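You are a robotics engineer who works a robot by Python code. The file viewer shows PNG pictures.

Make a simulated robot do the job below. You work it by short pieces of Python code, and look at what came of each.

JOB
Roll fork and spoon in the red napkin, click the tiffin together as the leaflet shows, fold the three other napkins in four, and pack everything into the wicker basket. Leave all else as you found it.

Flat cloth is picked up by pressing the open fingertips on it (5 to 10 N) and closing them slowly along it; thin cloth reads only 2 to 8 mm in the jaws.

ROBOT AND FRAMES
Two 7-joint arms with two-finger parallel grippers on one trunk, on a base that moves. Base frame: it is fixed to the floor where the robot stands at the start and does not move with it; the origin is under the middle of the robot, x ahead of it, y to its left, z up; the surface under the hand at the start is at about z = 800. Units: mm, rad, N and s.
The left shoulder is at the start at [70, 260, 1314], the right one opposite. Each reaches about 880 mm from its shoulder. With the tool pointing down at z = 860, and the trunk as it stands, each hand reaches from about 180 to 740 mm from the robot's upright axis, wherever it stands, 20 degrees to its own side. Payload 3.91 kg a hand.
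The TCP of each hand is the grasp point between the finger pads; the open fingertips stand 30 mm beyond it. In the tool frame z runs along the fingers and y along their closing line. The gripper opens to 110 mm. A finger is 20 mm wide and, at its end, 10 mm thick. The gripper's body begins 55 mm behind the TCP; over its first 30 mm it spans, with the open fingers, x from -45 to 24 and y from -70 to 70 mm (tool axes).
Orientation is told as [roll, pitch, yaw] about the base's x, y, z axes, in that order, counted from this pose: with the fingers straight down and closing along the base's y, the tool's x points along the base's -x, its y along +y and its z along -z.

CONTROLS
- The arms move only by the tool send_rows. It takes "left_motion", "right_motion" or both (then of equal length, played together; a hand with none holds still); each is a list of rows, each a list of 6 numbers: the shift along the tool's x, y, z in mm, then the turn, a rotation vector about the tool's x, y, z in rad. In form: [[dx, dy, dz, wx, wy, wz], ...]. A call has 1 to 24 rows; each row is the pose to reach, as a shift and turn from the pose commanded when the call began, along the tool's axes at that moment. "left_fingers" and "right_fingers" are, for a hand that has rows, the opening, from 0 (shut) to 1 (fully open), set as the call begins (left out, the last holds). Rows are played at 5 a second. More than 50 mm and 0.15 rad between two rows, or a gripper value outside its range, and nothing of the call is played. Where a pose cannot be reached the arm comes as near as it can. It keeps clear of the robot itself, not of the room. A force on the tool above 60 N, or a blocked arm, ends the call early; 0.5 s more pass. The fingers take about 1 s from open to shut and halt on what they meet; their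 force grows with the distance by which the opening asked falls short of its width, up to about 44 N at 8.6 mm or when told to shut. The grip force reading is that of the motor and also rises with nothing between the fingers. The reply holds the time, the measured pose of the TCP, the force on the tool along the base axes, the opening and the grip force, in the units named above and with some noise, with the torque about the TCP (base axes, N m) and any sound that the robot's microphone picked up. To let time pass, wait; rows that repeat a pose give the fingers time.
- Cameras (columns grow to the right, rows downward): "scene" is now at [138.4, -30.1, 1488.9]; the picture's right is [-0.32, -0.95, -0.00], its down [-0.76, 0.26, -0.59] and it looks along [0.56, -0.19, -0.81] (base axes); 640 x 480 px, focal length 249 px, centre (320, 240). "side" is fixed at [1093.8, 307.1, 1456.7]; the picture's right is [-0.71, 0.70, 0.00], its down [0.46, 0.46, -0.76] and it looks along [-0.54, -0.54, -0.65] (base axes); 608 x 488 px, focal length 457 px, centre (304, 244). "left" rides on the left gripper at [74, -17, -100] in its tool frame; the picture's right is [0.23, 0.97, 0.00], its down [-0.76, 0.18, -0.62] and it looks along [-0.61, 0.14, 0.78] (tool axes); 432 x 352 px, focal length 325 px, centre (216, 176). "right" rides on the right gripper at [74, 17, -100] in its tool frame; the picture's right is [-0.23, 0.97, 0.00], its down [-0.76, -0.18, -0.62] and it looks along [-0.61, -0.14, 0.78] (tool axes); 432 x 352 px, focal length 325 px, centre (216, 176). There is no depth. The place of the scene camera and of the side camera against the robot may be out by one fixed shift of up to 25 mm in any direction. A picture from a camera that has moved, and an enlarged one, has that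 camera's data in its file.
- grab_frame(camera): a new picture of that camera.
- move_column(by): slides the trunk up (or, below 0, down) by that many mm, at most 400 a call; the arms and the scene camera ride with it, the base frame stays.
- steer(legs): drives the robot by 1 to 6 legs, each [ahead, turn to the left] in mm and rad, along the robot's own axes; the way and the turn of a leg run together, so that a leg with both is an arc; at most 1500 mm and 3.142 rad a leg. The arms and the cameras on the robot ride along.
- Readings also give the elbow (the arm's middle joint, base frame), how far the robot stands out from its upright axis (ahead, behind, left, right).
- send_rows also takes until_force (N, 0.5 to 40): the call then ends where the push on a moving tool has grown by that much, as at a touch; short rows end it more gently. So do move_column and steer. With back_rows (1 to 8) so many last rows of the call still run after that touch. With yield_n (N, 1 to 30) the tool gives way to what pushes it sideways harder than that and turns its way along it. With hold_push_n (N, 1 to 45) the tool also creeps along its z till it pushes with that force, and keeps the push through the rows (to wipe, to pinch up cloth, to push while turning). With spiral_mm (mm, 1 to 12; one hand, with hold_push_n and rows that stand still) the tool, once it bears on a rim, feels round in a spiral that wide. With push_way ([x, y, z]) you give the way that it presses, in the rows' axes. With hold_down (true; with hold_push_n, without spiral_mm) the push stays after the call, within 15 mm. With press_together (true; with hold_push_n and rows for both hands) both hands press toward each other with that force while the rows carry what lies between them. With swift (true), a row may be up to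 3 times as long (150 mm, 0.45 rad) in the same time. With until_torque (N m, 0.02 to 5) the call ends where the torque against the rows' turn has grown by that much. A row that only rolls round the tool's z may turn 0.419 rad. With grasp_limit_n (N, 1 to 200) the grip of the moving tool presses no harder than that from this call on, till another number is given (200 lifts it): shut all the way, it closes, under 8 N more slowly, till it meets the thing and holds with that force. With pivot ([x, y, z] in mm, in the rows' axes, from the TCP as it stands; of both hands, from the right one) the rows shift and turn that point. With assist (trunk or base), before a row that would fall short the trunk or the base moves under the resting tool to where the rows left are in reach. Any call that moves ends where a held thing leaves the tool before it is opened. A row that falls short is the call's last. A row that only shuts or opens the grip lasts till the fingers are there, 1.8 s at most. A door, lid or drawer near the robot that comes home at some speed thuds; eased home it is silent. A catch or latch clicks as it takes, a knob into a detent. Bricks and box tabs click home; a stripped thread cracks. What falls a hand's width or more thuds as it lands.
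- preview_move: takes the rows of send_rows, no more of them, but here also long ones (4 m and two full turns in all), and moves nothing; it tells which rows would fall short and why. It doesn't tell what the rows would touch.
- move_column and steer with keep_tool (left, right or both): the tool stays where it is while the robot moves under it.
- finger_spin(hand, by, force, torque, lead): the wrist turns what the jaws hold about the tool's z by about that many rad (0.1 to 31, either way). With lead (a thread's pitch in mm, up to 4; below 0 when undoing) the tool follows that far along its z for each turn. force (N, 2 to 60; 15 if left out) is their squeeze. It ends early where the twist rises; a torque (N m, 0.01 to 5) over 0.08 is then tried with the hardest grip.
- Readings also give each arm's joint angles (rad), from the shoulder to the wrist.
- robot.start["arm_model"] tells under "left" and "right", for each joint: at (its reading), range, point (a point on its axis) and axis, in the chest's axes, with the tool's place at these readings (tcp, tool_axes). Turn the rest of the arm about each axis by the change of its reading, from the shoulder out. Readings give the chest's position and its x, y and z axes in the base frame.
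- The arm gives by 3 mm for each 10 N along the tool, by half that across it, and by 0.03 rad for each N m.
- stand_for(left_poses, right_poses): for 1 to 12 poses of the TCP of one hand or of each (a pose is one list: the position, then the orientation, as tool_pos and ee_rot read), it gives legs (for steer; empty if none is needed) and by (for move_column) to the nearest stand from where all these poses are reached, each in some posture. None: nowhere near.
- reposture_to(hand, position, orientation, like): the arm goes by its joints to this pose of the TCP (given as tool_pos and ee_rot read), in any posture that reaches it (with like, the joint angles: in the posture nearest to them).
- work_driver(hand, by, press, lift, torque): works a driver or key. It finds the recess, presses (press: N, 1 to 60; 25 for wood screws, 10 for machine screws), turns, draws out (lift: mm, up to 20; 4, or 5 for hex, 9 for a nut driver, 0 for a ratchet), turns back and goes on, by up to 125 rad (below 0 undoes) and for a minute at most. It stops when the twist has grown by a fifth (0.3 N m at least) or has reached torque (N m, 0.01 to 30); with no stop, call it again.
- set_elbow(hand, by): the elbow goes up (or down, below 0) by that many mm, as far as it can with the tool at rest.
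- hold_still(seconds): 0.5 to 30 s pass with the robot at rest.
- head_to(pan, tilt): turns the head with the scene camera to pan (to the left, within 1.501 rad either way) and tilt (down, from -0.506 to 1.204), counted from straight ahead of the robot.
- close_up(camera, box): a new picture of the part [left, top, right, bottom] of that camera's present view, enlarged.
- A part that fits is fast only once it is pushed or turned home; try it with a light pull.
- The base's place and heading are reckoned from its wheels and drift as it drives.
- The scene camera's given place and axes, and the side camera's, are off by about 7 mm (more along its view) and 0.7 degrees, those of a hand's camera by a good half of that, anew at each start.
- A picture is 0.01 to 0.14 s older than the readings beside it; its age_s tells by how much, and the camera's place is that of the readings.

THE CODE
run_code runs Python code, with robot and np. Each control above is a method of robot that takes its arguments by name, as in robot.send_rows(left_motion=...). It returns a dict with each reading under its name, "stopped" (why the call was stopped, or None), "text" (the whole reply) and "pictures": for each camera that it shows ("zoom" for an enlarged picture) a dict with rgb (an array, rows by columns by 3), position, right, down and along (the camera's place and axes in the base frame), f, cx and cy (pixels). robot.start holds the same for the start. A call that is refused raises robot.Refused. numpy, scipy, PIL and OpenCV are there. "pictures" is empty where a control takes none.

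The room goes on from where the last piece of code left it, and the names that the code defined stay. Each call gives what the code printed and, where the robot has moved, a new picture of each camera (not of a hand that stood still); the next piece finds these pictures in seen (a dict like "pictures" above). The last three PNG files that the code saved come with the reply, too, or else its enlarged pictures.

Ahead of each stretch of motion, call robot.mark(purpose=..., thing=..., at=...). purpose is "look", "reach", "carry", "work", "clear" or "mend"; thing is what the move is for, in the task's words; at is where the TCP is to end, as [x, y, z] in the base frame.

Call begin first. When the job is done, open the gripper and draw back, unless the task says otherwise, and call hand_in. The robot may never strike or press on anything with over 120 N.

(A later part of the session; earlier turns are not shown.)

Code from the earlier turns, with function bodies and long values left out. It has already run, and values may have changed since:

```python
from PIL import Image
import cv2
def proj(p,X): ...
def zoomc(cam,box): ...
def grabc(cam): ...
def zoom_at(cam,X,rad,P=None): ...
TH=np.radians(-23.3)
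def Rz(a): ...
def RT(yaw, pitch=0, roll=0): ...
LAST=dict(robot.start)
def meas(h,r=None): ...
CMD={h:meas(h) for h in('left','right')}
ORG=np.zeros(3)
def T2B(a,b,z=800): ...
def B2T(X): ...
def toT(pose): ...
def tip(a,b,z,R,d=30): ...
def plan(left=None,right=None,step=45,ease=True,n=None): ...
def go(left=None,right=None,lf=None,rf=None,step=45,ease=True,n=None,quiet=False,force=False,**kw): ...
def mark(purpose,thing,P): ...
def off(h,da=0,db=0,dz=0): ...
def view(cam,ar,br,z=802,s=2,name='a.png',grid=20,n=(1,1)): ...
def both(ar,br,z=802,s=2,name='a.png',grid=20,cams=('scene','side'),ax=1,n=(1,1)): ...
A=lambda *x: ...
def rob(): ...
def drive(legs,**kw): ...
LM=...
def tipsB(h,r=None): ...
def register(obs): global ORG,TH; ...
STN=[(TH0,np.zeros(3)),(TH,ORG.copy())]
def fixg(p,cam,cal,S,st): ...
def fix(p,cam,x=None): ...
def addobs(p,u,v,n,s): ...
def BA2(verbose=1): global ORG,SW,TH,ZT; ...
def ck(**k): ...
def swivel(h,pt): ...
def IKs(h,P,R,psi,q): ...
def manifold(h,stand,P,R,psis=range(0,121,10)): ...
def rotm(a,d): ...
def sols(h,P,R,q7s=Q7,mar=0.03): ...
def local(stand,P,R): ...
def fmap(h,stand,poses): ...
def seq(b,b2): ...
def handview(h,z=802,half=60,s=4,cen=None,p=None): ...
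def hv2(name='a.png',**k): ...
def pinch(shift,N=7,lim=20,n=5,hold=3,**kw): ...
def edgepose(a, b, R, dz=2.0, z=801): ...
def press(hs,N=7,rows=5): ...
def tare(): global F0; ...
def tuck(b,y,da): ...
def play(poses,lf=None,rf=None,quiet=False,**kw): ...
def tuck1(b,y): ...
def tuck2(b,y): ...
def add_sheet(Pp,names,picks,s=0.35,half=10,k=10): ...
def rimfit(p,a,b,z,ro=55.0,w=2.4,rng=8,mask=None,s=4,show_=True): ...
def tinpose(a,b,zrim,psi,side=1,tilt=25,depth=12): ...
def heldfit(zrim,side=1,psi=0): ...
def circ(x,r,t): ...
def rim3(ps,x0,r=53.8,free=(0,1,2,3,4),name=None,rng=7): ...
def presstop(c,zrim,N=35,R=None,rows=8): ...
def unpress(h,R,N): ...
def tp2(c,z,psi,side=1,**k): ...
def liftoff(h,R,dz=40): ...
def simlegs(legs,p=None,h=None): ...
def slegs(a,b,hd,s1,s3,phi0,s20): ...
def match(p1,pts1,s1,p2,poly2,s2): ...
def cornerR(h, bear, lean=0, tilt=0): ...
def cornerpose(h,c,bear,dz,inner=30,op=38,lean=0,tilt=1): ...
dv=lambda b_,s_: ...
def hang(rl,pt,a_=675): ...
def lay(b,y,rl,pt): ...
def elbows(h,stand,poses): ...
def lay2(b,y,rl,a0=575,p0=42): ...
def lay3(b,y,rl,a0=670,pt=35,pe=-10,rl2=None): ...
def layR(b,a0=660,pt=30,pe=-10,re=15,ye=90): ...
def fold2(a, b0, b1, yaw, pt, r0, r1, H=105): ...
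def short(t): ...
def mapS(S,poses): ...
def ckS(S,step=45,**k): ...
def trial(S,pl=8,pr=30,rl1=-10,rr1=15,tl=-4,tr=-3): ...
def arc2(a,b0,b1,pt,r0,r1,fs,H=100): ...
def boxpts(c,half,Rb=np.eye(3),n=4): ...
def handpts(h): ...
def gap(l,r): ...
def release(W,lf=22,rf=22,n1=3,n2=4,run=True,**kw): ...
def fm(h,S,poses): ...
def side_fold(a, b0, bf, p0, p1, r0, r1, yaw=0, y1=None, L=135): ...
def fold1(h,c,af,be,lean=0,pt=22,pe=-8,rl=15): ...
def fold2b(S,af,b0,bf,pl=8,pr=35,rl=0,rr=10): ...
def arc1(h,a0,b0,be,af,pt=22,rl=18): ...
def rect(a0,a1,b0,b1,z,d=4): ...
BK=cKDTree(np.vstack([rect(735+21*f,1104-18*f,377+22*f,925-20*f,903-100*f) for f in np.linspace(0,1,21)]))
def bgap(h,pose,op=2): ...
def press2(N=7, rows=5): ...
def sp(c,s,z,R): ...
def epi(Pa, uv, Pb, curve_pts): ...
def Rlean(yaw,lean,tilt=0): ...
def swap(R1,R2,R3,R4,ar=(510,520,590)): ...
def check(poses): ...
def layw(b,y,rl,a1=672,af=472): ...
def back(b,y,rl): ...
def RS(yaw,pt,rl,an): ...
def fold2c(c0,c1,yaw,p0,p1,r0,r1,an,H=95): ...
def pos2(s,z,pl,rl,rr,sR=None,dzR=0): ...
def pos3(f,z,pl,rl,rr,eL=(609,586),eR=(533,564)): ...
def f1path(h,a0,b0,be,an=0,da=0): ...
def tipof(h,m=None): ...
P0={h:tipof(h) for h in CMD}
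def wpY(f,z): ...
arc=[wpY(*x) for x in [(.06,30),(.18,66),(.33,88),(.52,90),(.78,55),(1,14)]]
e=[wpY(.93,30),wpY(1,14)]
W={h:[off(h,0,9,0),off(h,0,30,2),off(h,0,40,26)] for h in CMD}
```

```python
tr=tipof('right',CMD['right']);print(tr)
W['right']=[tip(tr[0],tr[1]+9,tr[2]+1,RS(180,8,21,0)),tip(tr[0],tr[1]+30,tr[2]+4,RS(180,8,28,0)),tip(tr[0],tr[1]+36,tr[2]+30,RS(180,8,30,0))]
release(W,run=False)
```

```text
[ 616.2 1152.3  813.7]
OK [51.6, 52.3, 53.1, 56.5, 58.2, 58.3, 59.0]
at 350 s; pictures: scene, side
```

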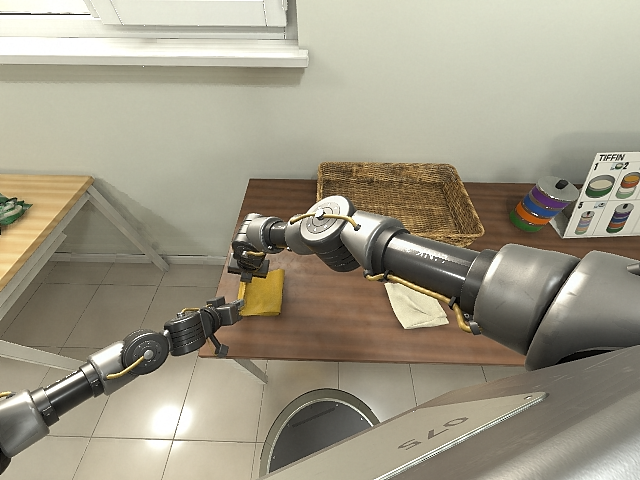

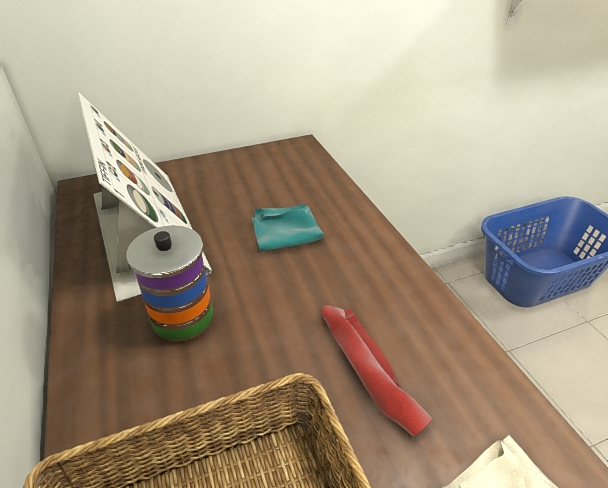

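```python
W['right']=[tip(tr[0],tr[1]+9,tr[2]+3,RS(180,8,21,0)),tip(tr[0],tr[1]+30,tr[2]+7,RS(180,8,28,0)),tip(tr[0],tr[1]+36,tr[2]+32,RS(180,8,30,0))]
mark('clear','yellow napkin',(560,1185,868))
r=release(W)
both((440,720),(960,1260),805,2.0,'a.png',cams=('scene',))
```

```text
OK [51.6, 52.2, 53.0, 56.4, 58.6, 58.6, 59.1]
left T [ 511.3 1199.   868. ] zdir [0.63, -0.24, -0.74] open 21.8 grip 0.0 F [ 0.4 -0.5  1. ] q [0.7, 0.7, -1.45, 1.66, -0.23, -0.49, 1.58] elb [ 175. 1414. 1151.]
right T [ 612.5 1173.7  871.5] zdir [0.14, 0.5, -0.86] open 22.0 grip 0.0 F [-0.5  0.3 -0.1] q [1.15, -0.17, -2.02, 0.78, -0.48, -0.08, -0.18] elb [ 519.  849. 1223.]
t 351.4 chest z 1384.9 stopped None ["left joints allow a turn about the tool's z of: [5.061, -2.618]", "right joints allow a turn about the tool's z of: [3.84, -3.316]"]
at 351 s; pictures: scene, right, left, side, a.png
```

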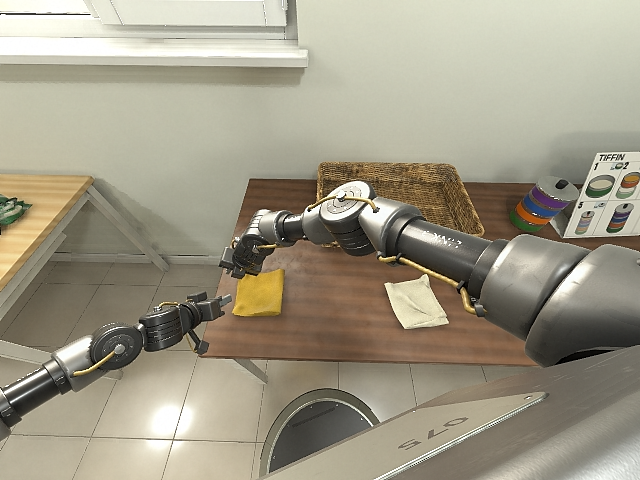

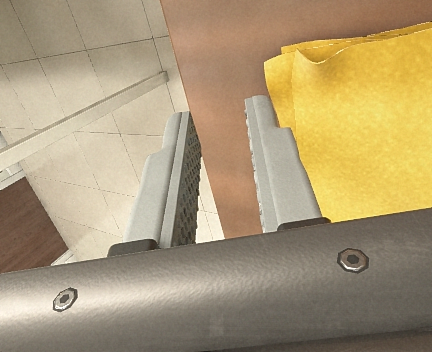

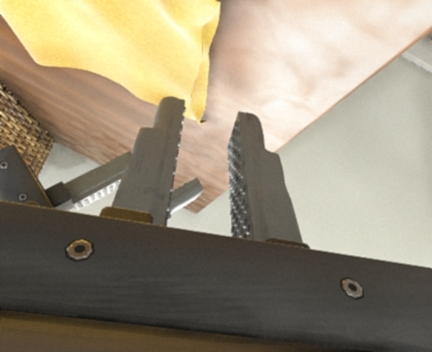

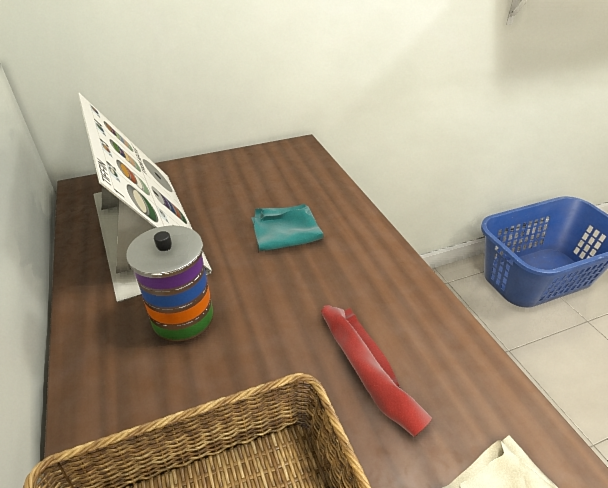

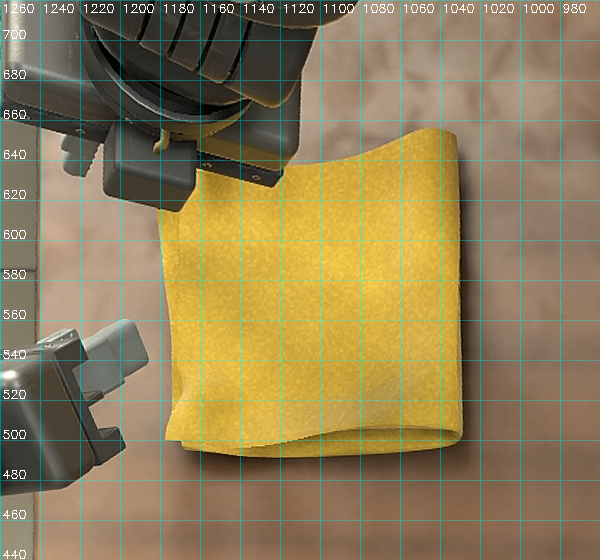

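```python
print(LAST['text'])
print([ (round(np.degrees(t),1),o) for t,o in STN])
both((700,1130),(340,960),808,1.5,'a.png',grid=50,cams=('scene','side'),ax=0) if False else None
Image.fromarray(view('scene',(420,1130),(180,1250),805,1.1,'a.png',50,(3,2))).save('a.png')
```

```text
time: 351.4
left_tool_pos: [937.4, 886.5, 868.0]
left_ee_rot: [-0.393, -0.639, -0.185]
left_contact_force: [0.2, -0.6, 1.0]
left_ft_torque: [0.14, 0.08, 0.03]
left_opening: 21.8
left_grip_force: 0.0
left_joint angles: [0.702, 0.702, -1.452, 1.658, -0.23, -0.494, 1.58]
left_elbow: [720.0, 1221.0, 1151.0]
right_tool_pos: [1019.1, 821.6, 871.5]
right_ee_rot: [-0.529, 0.122, 2.644]
right_contact_force: [-0.3, 0.5, -0.1]
right_ft_torque: [-0.08, -0.04, -0.09]
right_opening: 22.0
right_grip_force: 0.0
right_joint angles: [1.15, -0.173, -2.018, 0.777, -0.483, -0.084, -0.185]
right_elbow: [800.0, 565.0, 1223.0]
left joints allow a turn about the tool's z of: [5.061, -2.618]
right joints allow a turn about the tool's z of: [3.84, -3.316]
trunk travel left (down, up): [-895.0, 45.0]
robot x, y, heading: [414.3, 761.0, -0.076]
stands out: [650.0, 280.0, 550.0, 330.0]
chest position: [413.3, 762.0, 1384.9]
chest axes: [[0.9972, -0.0746, -0.0002], [0.0746, 0.9972, 0.0001], [0.0002, -0.0001, 1.0]]
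head pan, tilt: [-0.326, 0.939]
[(np.float64(-23.3), array([0., 0., 0.])), (np.float64(-23.8), array([-7.8,  3.9,  0. ])), (np.float64(-23.6), array([-6.1,  2.1,  0. ])), (np.float64(-24.2), array([-4.9,  3.5,  0. ])), (np.float64(-24.5), array([-5.3,  4.1,  0. ])), (np.float64(-24.7), array([-29.4,   7.8,   0. ])), (np.float64(-24.4), array([-24.2,   6.5,   0. ]))]
at 351 s; pictures: a.png
```

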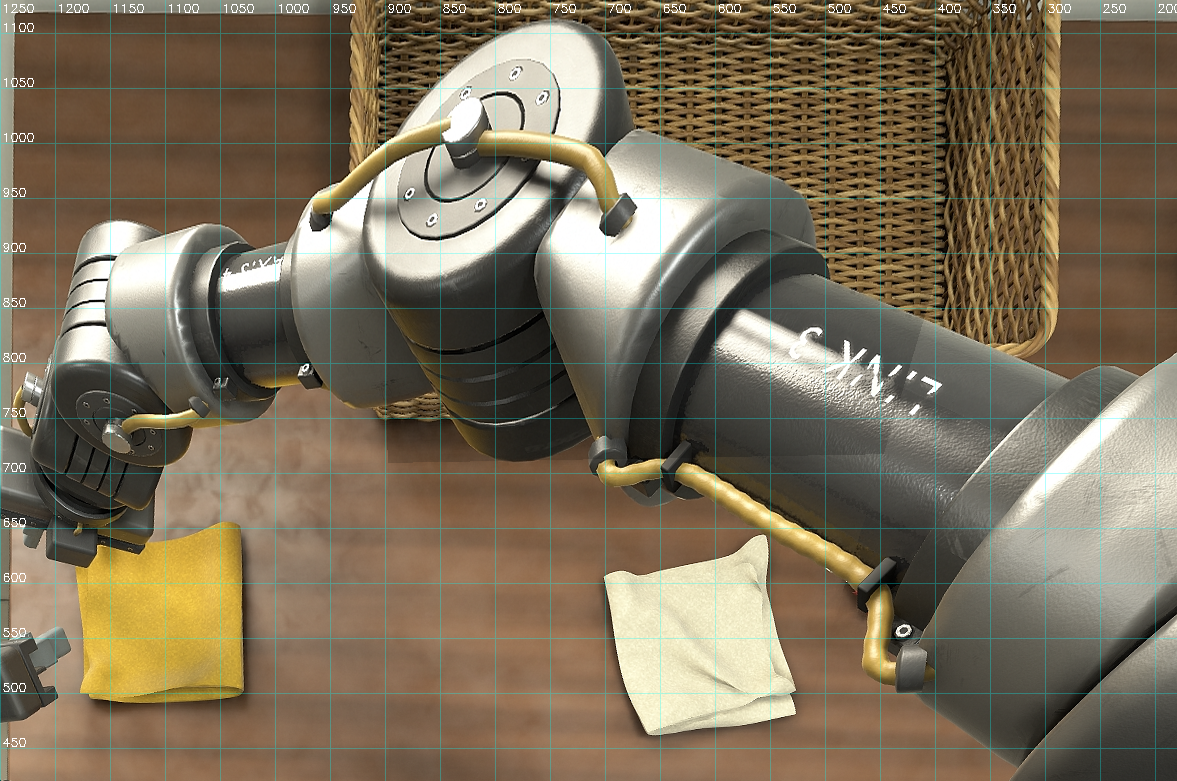

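```python
def laypath(h,b0,aend=935,pt=(45,40),rl=0,an=0,zf=810):
    Y=-90 if h=='left' else 90
    pts=[(aend+85,1050),(aend+98,zf+135),(aend+88,zf+100),(aend+55,zf+55),(aend,zf+14)]
    return [tip(a,b0,z,RS(Y,pt[0]+(pt[1]-pt[0])*i/4,rl,an)) for i,(a,z) in enumerate(pts)]
tealP=[tip(622,-12,803,RS(-7,0,-3.5,0))]
def rollP(h,pt=0): return [tip(612,345,803,RT(-90 if h=='left' else 90,pt))]
def rollQ(h,b=720,pt=20): return [tip(860,b,950,RT(-90 if h=='left' else 90,pt)),tip(860,b,815,RT(-90 if h=='left' else 90,pt))]
def tifP(pt=25,yaw=180,a=830,b=480): return [tip(885,120,986,RT(yaw,pt)),tip(885,120,1115,RT(yaw,pt)),tip(a,b,1115,RT(yaw,pt)),tip(a,b,995,RT(yaw,pt))]
for S in [(266,735,0,1384),(266,650,0,1384),(266,600,5,1384),(266,550,10,1384),(266,550,0,1384),(266,500,10,1384),(266,450,15,1384),(266,450,0,1384),(266,400,0,1384),(266,400,10,1384)]:
    print(S,'Y',fm('left',S,laypath('left',813)),'W',fm('right',S,laypath('right',655)),'T',fm('right',S,tealP+laypath('right',497)),'rollR',fm('right',S,rollP('right')+rollQ('right')),'rollL',fm('left',S,rollP('left')+rollQ('left')),'tif',fm('right',S,tifP()),fm('right',S,tifP(25,0)))
```

```text
(266, 735, 0, 1384) Y 99999 W 99999 T 999999 rollR 799 rollL 098 tif 9813 9814
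(266, 650, 0, 1384) Y 99999 W 97778 T 999999 rollR 595 rollL 089 tif 9514 9404
(266, 600, 5, 1384) Y 99999 W 98778 T 999999 rollR 584 rollL 089 tif 8213 8213
(266, 550, 10, 1384) Y 99999 W 97557 T 999999 rollR 482 rollL 099 tif 6214 6113
(266, 550, 0, 1384) Y 99999 W 40000 T 999889 rollR 500 rollL 079 tif 8214 9215
(266, 500, 10, 1384) Y 99999 W 70000 T 799999 rollR 500 rollL 099 tif 6214 6114
(266, 450, 15, 1384) Y 99199 W 60000 T 699999 rollR 500 rollL 099 tif 4114 5114
(266, 450, 0, 1384) Y 99999 W 00000 T 883006 rollR 600 rollL 879 tif 6226 7116
(266, 400, 0, 1384) Y 99999 W 00000 T 750000 rollR 600 rollL 879 tif 6116 7116
(266, 400, 10, 1384) Y 99999 W 00000 T 698678 rollR 500 rollL 899 tif 5116 6116
at 351 s; pictures: none, as the robot has not moved
```

```python
both((430,680),(490,740),808,2.6,'a.png',cams=('scene',))
both((470,690),(990,1220),808,2.6,'b.png',cams=('scene',))
RLy=RS(0,0,4,0); anW=15.8; RRw=RS(0,0,-4,anW)
nW=A(np.sin(np.radians(anW)),-np.cos(np.radians(anW)),0)
EY=A(569,1031,0);EW=A(534,685,0)
pY=EY+A(0,6,0);pW=EW+6*nW
wl=[tip(535,1170,865,RT(0,25,-10)),tip(560,1090,875,RT(0,8,0)),tip(pY[0],pY[1],845,RLy)]
wr=[tip(590,1050,900,RT(150,4,15)),tip(550,830,910,RT(85,0,3)),tip(pW[0],pW[1],845,RRw)]
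ps=plan(left=wl,right=wr);print(len(ps['left']),short(check(ps)),[gap(l,r) for l,r in zip(ps['left'],ps['right'])],[bgap('right',toT(p),44) for p in ps['right']])
print(BK[:0] if False else '',np.round([toT(p)[0] for p in ps['right']]))
```

```text
22 OK [57.7, 58.9, 69.8, 83.6, 96.2, 110.0, 125.2, 141.0, 155.7, 169.0, 180.8, 189.5, 193.9, 198.0, 202.5, 203.0, 200.8, 198.4, 196.8, 195.8, 195.5, 195.6] [147, 133, 130, 133, 133, 141, 135, 127, 127, 132, 135, 138, 139, 140, 140, 140, 140, 141, 143, 147, 148, 147]
 [[ 609. 1153.  883.]
 [ 602. 1119.  901.]
 [ 596. 1087.  916.]
 [ 590. 1056.  927.]
 [ 585. 1027.  930.]
 [ 580.  998.  933.]
 [ 574.  970.  935.]
 [ 569.  942.  936.]
 [ 564.  916.  938.]
 [ 560.  891.  939.]
 [ 556.  867.  939.]
 [ 552.  844.  940.]
 [ 549.  823.  940.]
 [ 547.  803.  938.]
 [ 544.  784.  934.]
 [ 542.  766.  929.]
 [ 540.  748.  921.]
 [ 538.  731.  913.]
 [ 537.  716.  903.]
 [ 536.  701.  892.]
 [ 535.  687.  881.]
 [ 535.  681.  875.]]
at 351 s; pictures: scene, side, a.png, b.png
```

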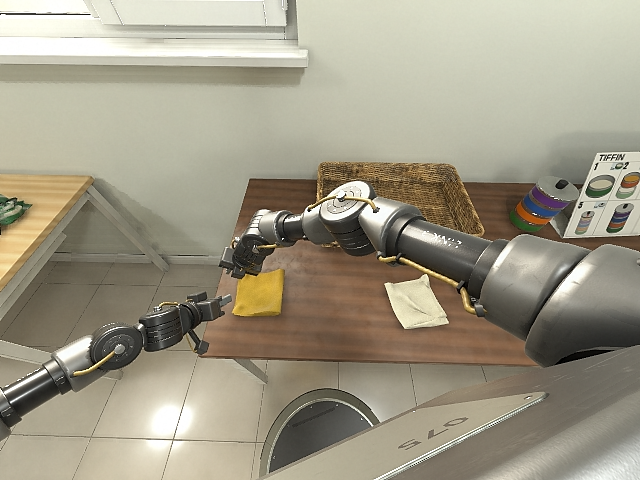

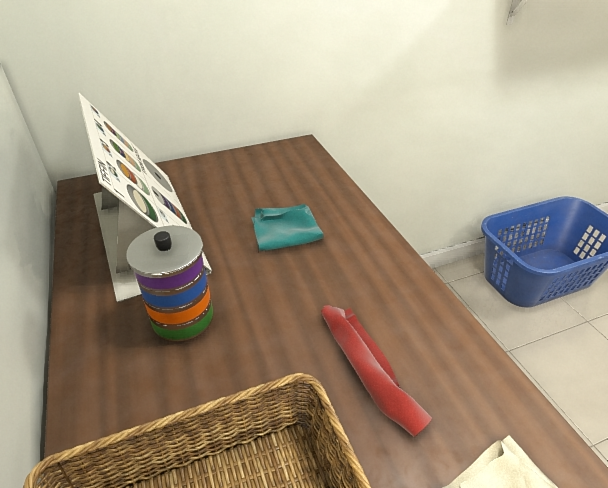

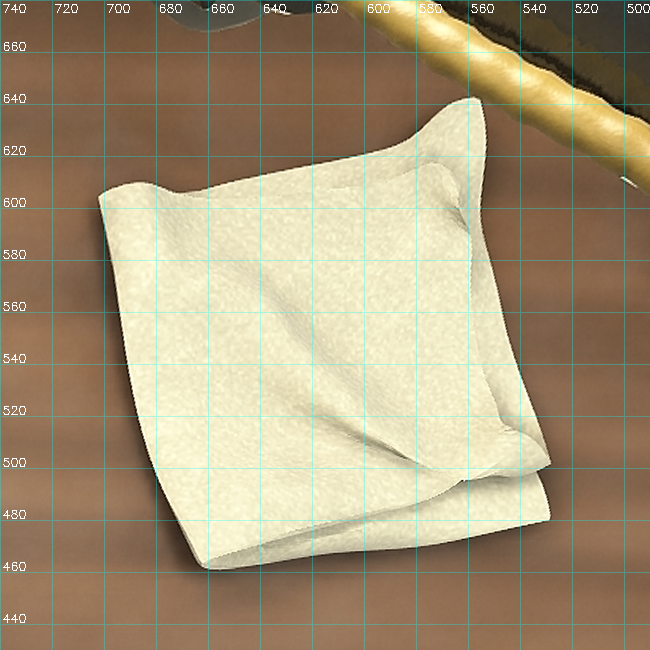

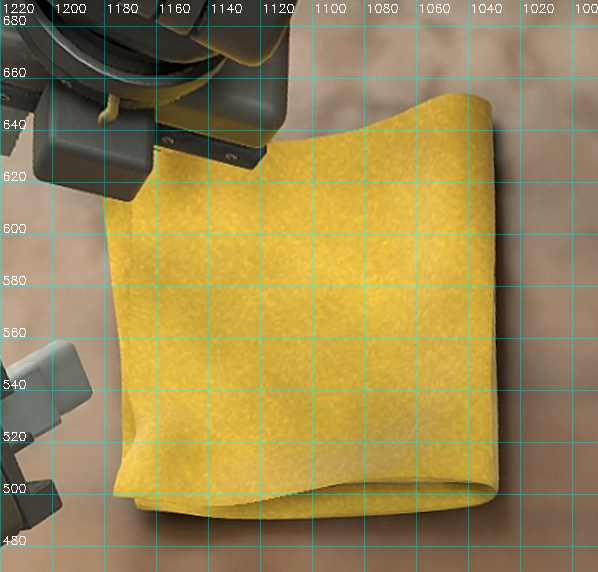

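```python
EW=A(534,689,0);pW=EW+6*nW
wr[-1]=tip(pW[0],pW[1],845,RRw)
mark('reach','yellow and white napkins',(pY[0],pY[1],875))
r=go(left=wl,right=wr,lf=44,rf=44,grasp_limit_n=200)
hv2('b.png')
```

```text
left T [ 567.8 1034.5  875.2] zdir [0.0, 0.07, -1.0] open 43.8 grip 0.0 F [-0.   0.3 -0.1] q [1.11, -0.16, -1.67, 0.84, -1.28, -0.37, 2.2] elb [ 402. 1164. 1219.]
right T [535.4 685.2 874.5] zdir [0.01, -0.07, -1.0] open 44.0 grip 0.0 F [-0.4  0.4 -0.3] q [1.08, 0.82, -1.84, 1.92, -1.13, -0.55, 2.7] elb [ 557.  492. 1245.]
t 356.3 chest z 1384.9 stopped None ["left joints allow a turn about the tool's z of: [5.76, -1.745]", "right joints allow a turn about the tool's z of: [0.349, -5.76]"]
at 356 s; pictures: scene, right, left, side, b.png
```

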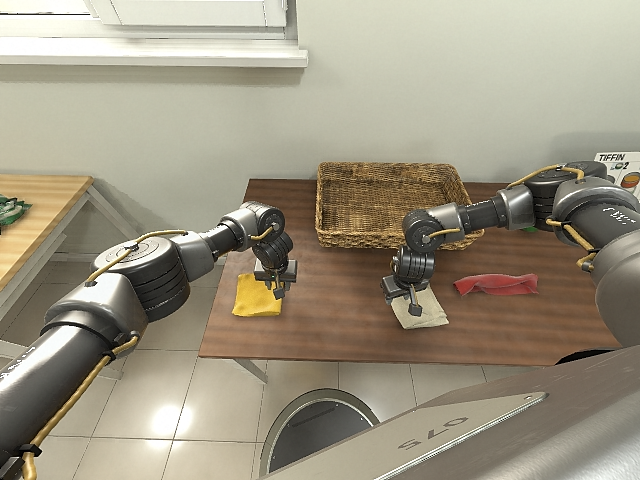

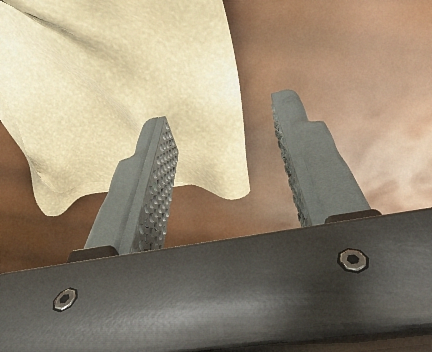

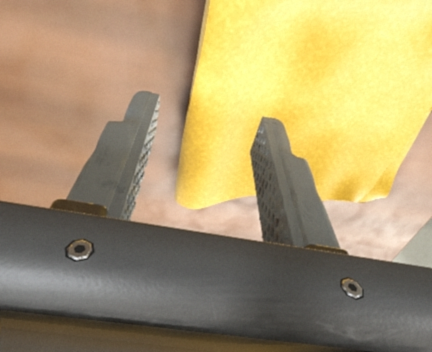

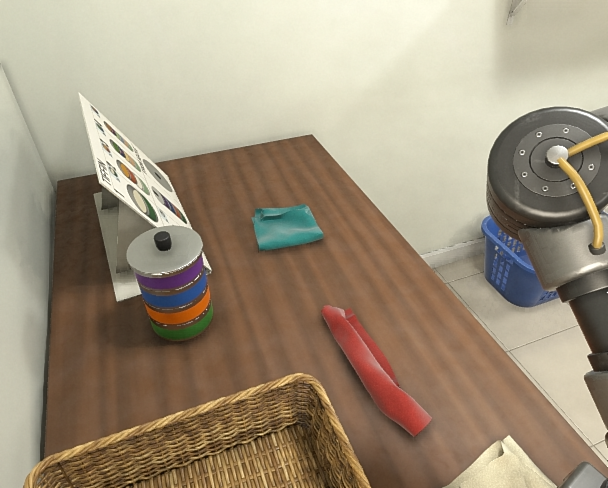

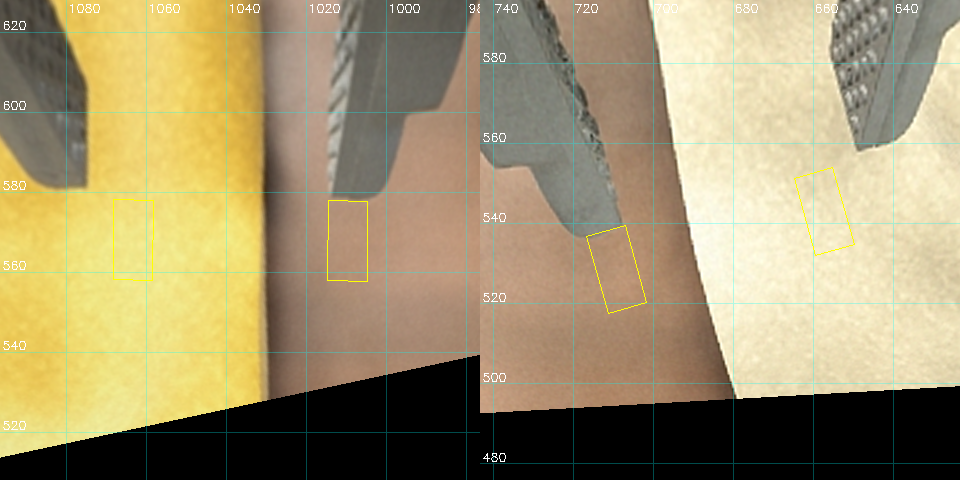

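```python
tare()
mark('reach','yellow and white napkins',(pY[0],pY[1],833))
go(left=[tip(pY[0]+1,pY[1]+0.5,807,RLy)],right=[tip(pW[0]-1,pW[1],807,RRw)],step=20,quiet=True)
r=press2(7)
hv2('b.png')
```

```text
left T [ 570.5 1035.9  832. ] zdir [0.0, 0.06, -1.0] open 43.8 grip 0.0 F [-0.5  0.1  7.8] q [1.04, -0.24, -1.73, 0.6, -1.16, -0.32, 2.04] elb [ 393. 1132. 1200.]
right T [533.9 684.4 832. ] zdir [0.02, -0.06, -1.0] open 43.8 grip 0.1 F [-0.3 -1.2  8.6] q [0.99, 0.79, -1.84, 1.79, -1.01, -0.57, 2.56] elb [ 547.  496. 1220.]
t 358.2 chest z 1385.1 stopped None ["left joints allow a turn about the tool's z of: [5.585, -2.269]", "right joints allow a turn about the tool's z of: [0.524, -5.76]"]
{'left': [-0.23, 0.03, 0.02], 'right': [0.17, -0.06, 0.01]}
at 358 s; pictures: scene, right, left, side, b.png
```

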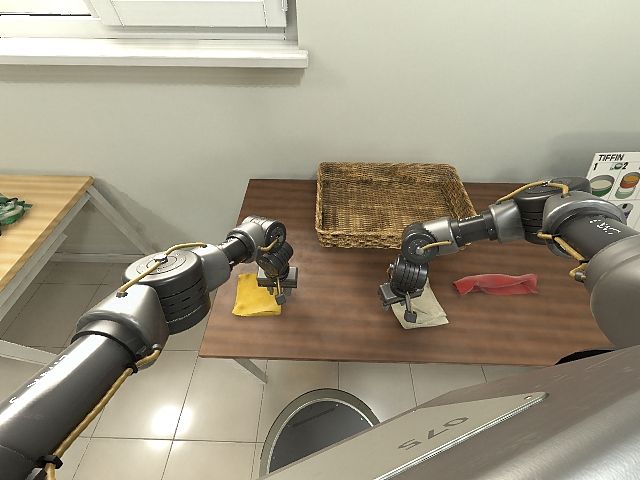

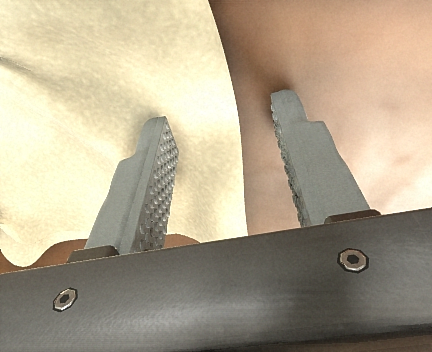

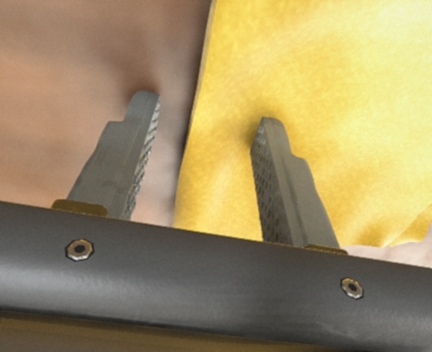

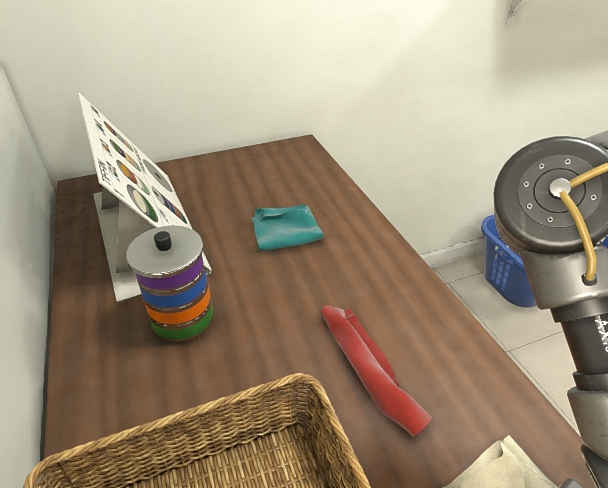

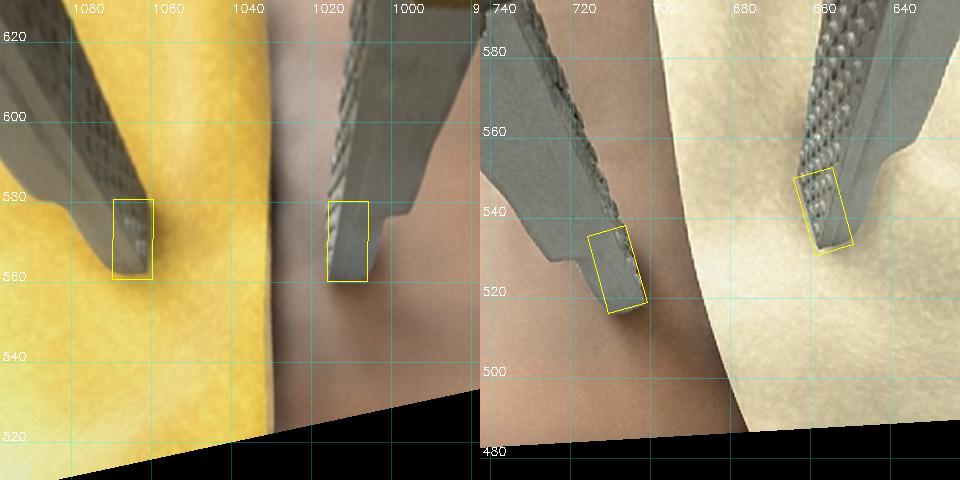

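```python
mark('reach','yellow and white napkins',(570,1056,832))
r=pinch({'left':(0,20),'right':(20*nW[0],20*nW[1])},N=7,lim=25,n=6)
hv2('b.png')
both((430,700),(490,1220),808,1.5,'a.png',cams=('scene',))
```

```text
left T [ 570.8 1056.2  831.7] zdir [0.0, 0.07, -1.0] open 11.4 grip 24.1 F [-0.5 -0.1  8.2] q [1.05, -0.2, -1.72, 0.63, -1.16, -0.33, 2.04] elb [ 392. 1148. 1200.]
right T [538.8 665.9 831.7] zdir [0.02, -0.06, -1.0] open 10.6 grip 24.0 F [-0.7  1.5  5.2] q [0.98, 0.84, -1.84, 1.79, -0.98, -0.56, 2.5] elb [ 541.  480. 1225.]
t 360.9 chest z 1384.9 stopped None ["left joints allow a turn about the tool's z of: [5.585, -2.443]", "right joints allow a turn about the tool's z of: [0.524, -5.76]"]
at 361 s; pictures: scene, right, left, side, b.png, a.png
```

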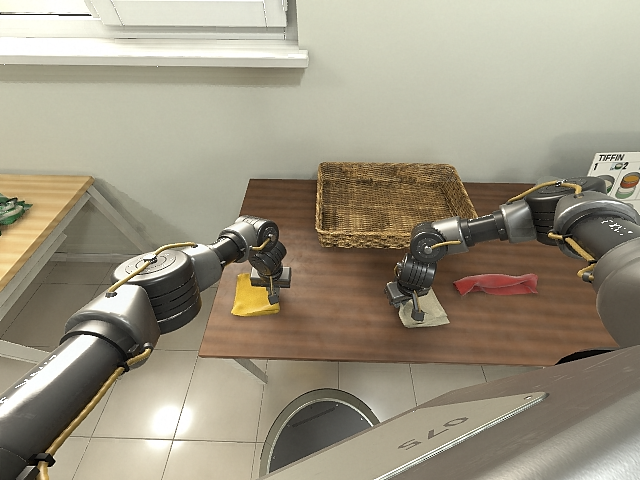

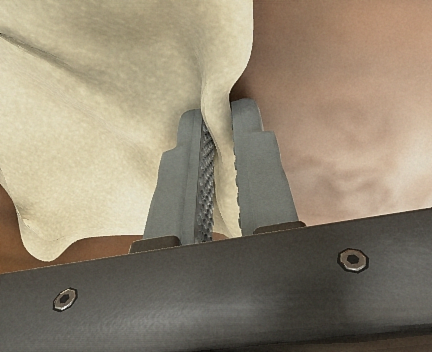

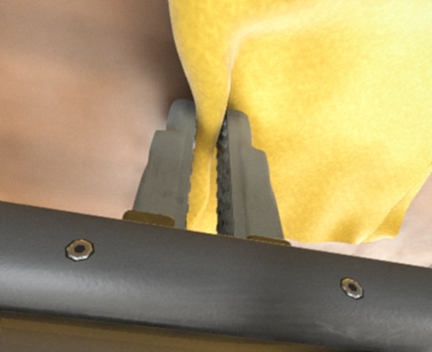

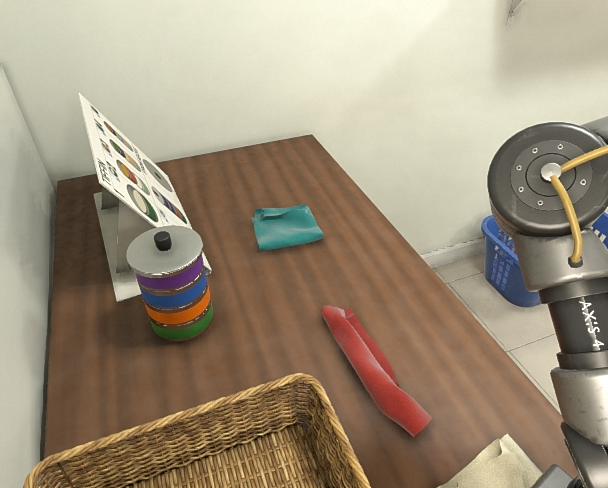

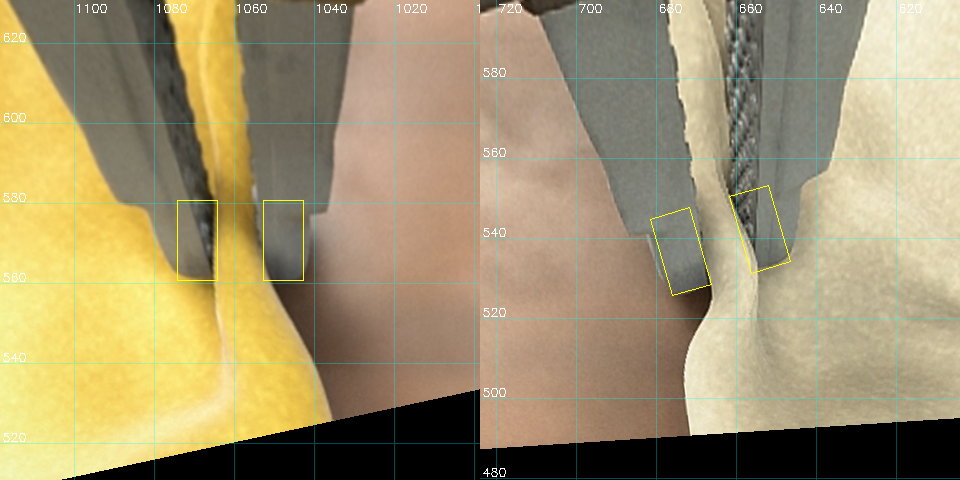

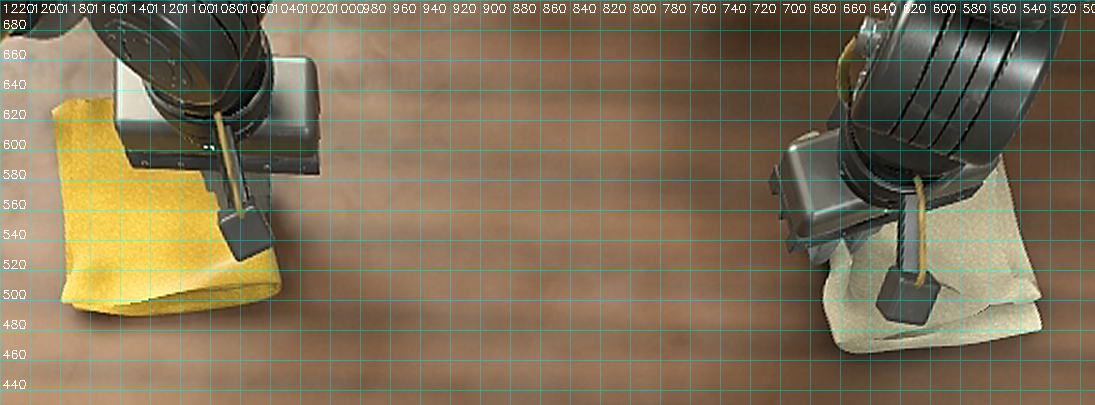

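```python
CMD['left']=(meas('left')[0]-A(0,0,2),Rz(TH)@RLy);CMD['right']=(meas('right')[0]-A(0,0,2),Rz(TH)@RRw)
tl=tipof('left');tr=tipof('right')
wl=[tip(tl[0],tl[1]+6,840,RLy),tip(tl[0],tl[1]+25,900,RT(0,0,5)),tip(tl[0],tl[1]+30,965,RT(0,0,3))]
q=lambda s,z,R:tip(tr[0]+s*nW[0],tr[1]+s*nW[1],z,R)
wr=[q(6,840,RRw),q(25,900,RS(0,0,-5,anW)),q(35,965,RS(0,0,-3,anW))]
print(ck(left=wl,right=wr,step=22))
mark('carry','yellow and white napkins',(tl[0],tl[1]+30,995))
r=go(left=wl,right=wr,step=22)
ims=[zoom_at('scene',T2B(*(tipof(h)-A(0,0,55))),130)['rgb'] for h in('left','right')]
Image.fromarray(np.hstack(ims)).save('a.png')
```

```text
every row is in reach
left T [ 570.4 1087.2  994.3] zdir [-0.0, 0.05, -1.0] open 8.6 grip 22.9 F [-0.2  0.4 -0.2] q [1.44, 0.01, -1.82, 1.29, -1.33, -0.08, 2.51] elb [ 422. 1241. 1328.]
right T [548.9 631.4 994.2] zdir [0.01, -0.05, -1.0] open 10.0 grip 22.0 F [-0.4  0.1  0. ] q [1.42, 1.05, -1.92, 2.21, -1.27, -0.36, 2.78] elb [ 546.  426. 1343.]
t 363.2 chest z 1384.9 stopped None ["left joints allow a turn about the tool's z of: [5.934, -0.524]", "right joints allow a turn about the tool's z of: [0.175, -5.76]"]
at 364 s; pictures: scene, right, left, side, a.png
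```

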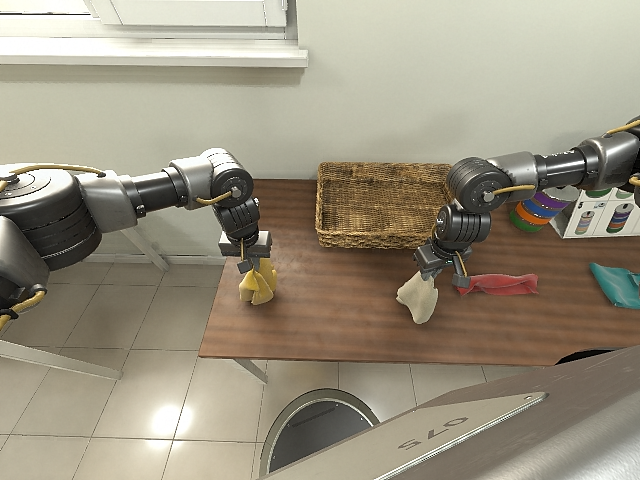

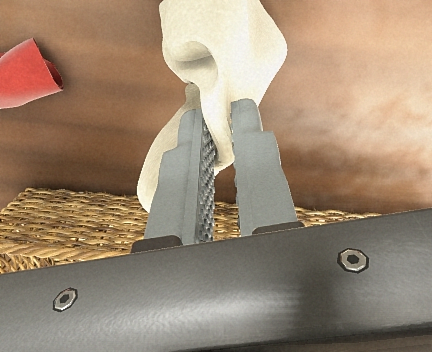

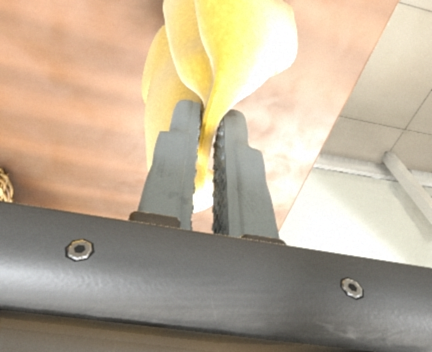

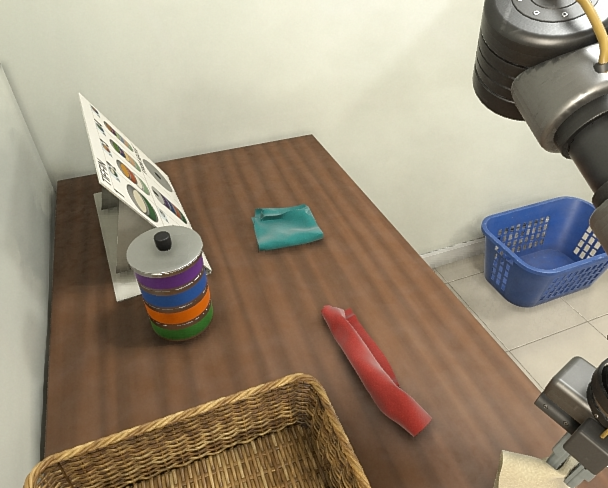

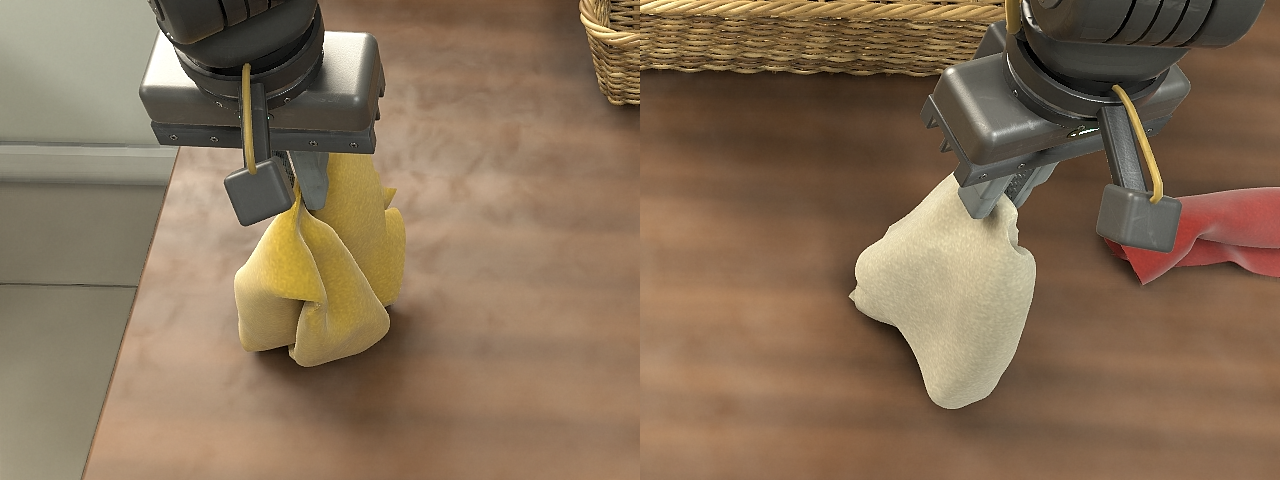

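```python
ims=[zoom_at('scene',T2B(*(tipof(h)-A(0,0,60))),85)['rgb'] for h in('left','right')]
Image.fromarray(np.hstack(ims)).save('a.png')
z1=zoomc('left',[90,0,360,220])['rgb'];z2=zoomc('right',[90,0,360,220])['rgb']
Image.fromarray(cv2.resize(np.hstack([z1,z2]),None,fx=1.5,fy=1.5)).save('b.png')
print(grabc('scene')['position'],B2T(grabc('scene')['position']))
```

```text
[ 566.9  733.8 1544.2] [ 237.2  906.7 1544.2]
at 364 s; pictures: a.png, b.png
```

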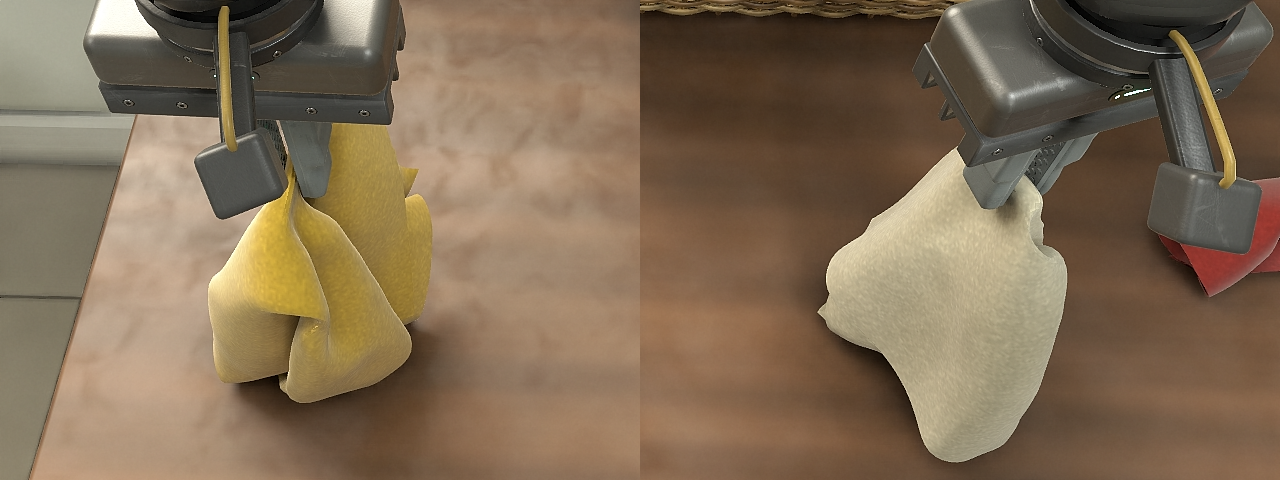

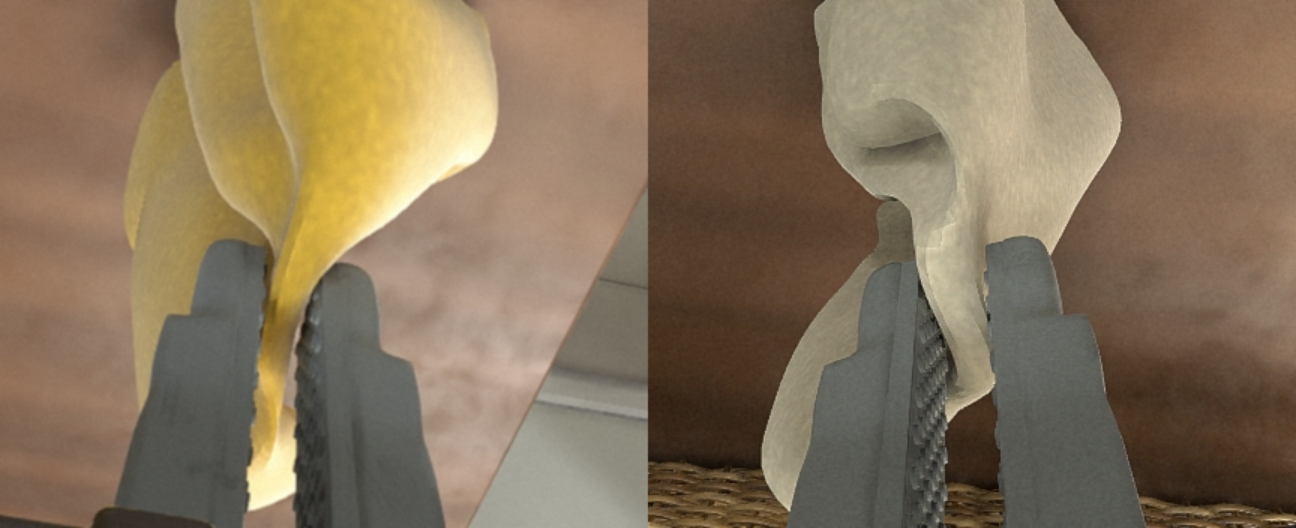

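```python
for S in [(265,700,0,1384),(265,700,0,1300),(265,700,0,1220)]:
    print(S)
    for pt in (0,10,20,30):
        print(' pt',pt,'L',fm('left',S,[tip(a,813,z,RT(-90,pt)) for a,z in[(950,1095),(1000,1095),(1000,960),(1030,960),(1060,960),(1000,870),(940,822),(870,822)]]),
          'R',fm('right',S,[tip(a,650,z,RT(90,pt)) for a,z in[(950,1095),(1000,1095),(1000,960),(1030,960),(1060,960),(1000,870),(940,822),(870,822)]]))
print(slegs(263,700,0,0,150,-60,110))
```

```text
(265, 700, 0, 1384)
 pt 0 L 42000008 R 50000005
 pt 10 L 48400049 R 94000009
 pt 20 L 69960599 R 89610069
 pt 30 L 79998999 R 89980789
(265, 700, 0, 1300)
 pt 0 L 23000049 R 00000009
 pt 10 L 28730499 R 24400069
 pt 20 L 28983999 R 29950699
 pt 30 L 48999999 R 59996999
(265, 700, 0, 1220)
 pt 0 L 02300082 R 00000045
 pt 10 L 21840795 R 24400496
 pt 20 L 22995996 R 28962997
 pt 30 L 25999997 R 28998998
[[0.0, -1.4125558843220172], [109.8618752171262, 0.0], [150.0, 1.0606258716451142]]
at 364 s; pictures: none, as the robot has not moved
```

```python
S=(263,700,0,1385)
cl=mapS(S,[tip(850,830,1095,RT(-90,10))])[0];cr=mapS(S,[tip(800,560,1095,RT(90,10))])[0]
print(cl[0],cr[0])
ps=plan(left=[cl],right=[cr],step=35);print(len(ps['left']),short(check(ps)),min(gap(l,r) for l,r in zip(ps['left'],ps['right'])))
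print(np.round([toT(p)[0] for p in ps['right']])[::3])
```

```text
[ 587.3 1190.8 1124.4] [ 633.4  920.1 1124.4]
16 OK 178.0
[[ 552.  643.  999.]
 [ 569.  700. 1025.]
 [ 586.  758. 1051.]
 [ 603.  815. 1077.]
 [ 619.  872. 1103.]
 [ 633.  920. 1124.]]
at 364 s; pictures: scene, side
```

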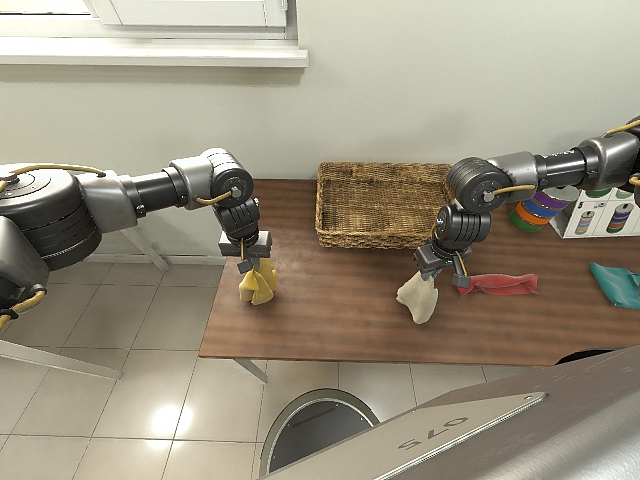

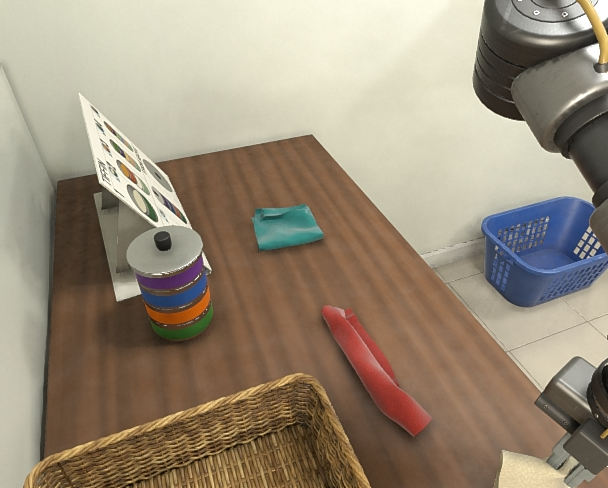

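```python
cr=mapS(S,[tip(790,530,1095,RT(90,10))])[0]
mark('carry','yellow and white napkins',cl[0])
r=go(left=[cl],right=[cr],step=35,quiet=True)
L=slegs(260,700,0,0,150,-60,110);print(L)
mark('carry','yellow and white napkins',(845,830,1125))
r=drive(L)
STN.append((TH,ORG.copy()));CUR=len(STN)-1; Psc=grabc('scene')
names=['leaf','leafTL','leafTR','tNR','tFL']
print([np.round(proj(Psc,T2B(*LM[n]))) for n in names]); print(LM)
```

```text
[[0.0, -1.4282368536840253], [108.7122670328, 0.0], [150.0, 1.0763068410071226]]
left T [ 840.1  837.6 1123.7] zdir [0.17, 0.0, -0.98] open 2.0 grip 26.7 F [-0.2 -0.1 -0.1] q [1.84, 0.25, -2.04, 1.61, -1.12, 0.07, 1.37] elb [ 689. 1031. 1468.]
right T [ 785.3  536.9 1124.6] zdir [0.17, 0.0, -0.98] open 2.0 grip 26.4 F [-0.5  0.8 -0.2] q [1.82, 0.41, -1.95, 1.92, -1.22, -0.05, 1.48] elb [ 686.  320. 1461.]
t 376.2 chest z 1383.8 stopped None []
robot (array([ 260.4,  698.8, 1383.8]), np.float64(0.9150520521866613))
[array([455., 231.]), array([459., 148.]), array([552., 123.]), array([674., 295.]), array([112., 249.])]
{'fork': array([948.9, 255.2, 803.8]), 'knob': array([704.7,  48.4, 835. ]), 'leaf': array([805.5,  14.2, 805.9]), 'rFL': array([689.3, 476.4, 801.4]), 'rFR': array([684.4, 196.3, 801.3]), 'rNL': array([406.6, 486.6, 800.9]), 'rNR': array([401.5, 205.7, 801.6]), 'spoon': array([ 415.1, -246.6,  802.3]), 'tNR': array([ 367.3, -497.3,  799.7]), 'teal': array([543.6, -90.3, 801.7]), 'wFR': array([698.2, 550.6, 801.5]), 'wNR': array([394.7, 555.7, 801.2]), 'leafTL': array([ 955.2,   23.8, 1065. ]), 'leafTR': array([ 979.6, -393.3, 1066.1]), 'yNL': array([ 407.1, 1212.2,  801.3]), 'yFL': array([ 709.7, 1196.2,  801.3]), 'yNR': array([397.5, 910.3, 801.3]), 'yFR': array([699.6, 894.6, 801.3]), 'tFL': array([1124.3, 1239.2,  799.8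])}
at 377 s; pictures: scene, right, left, side
```

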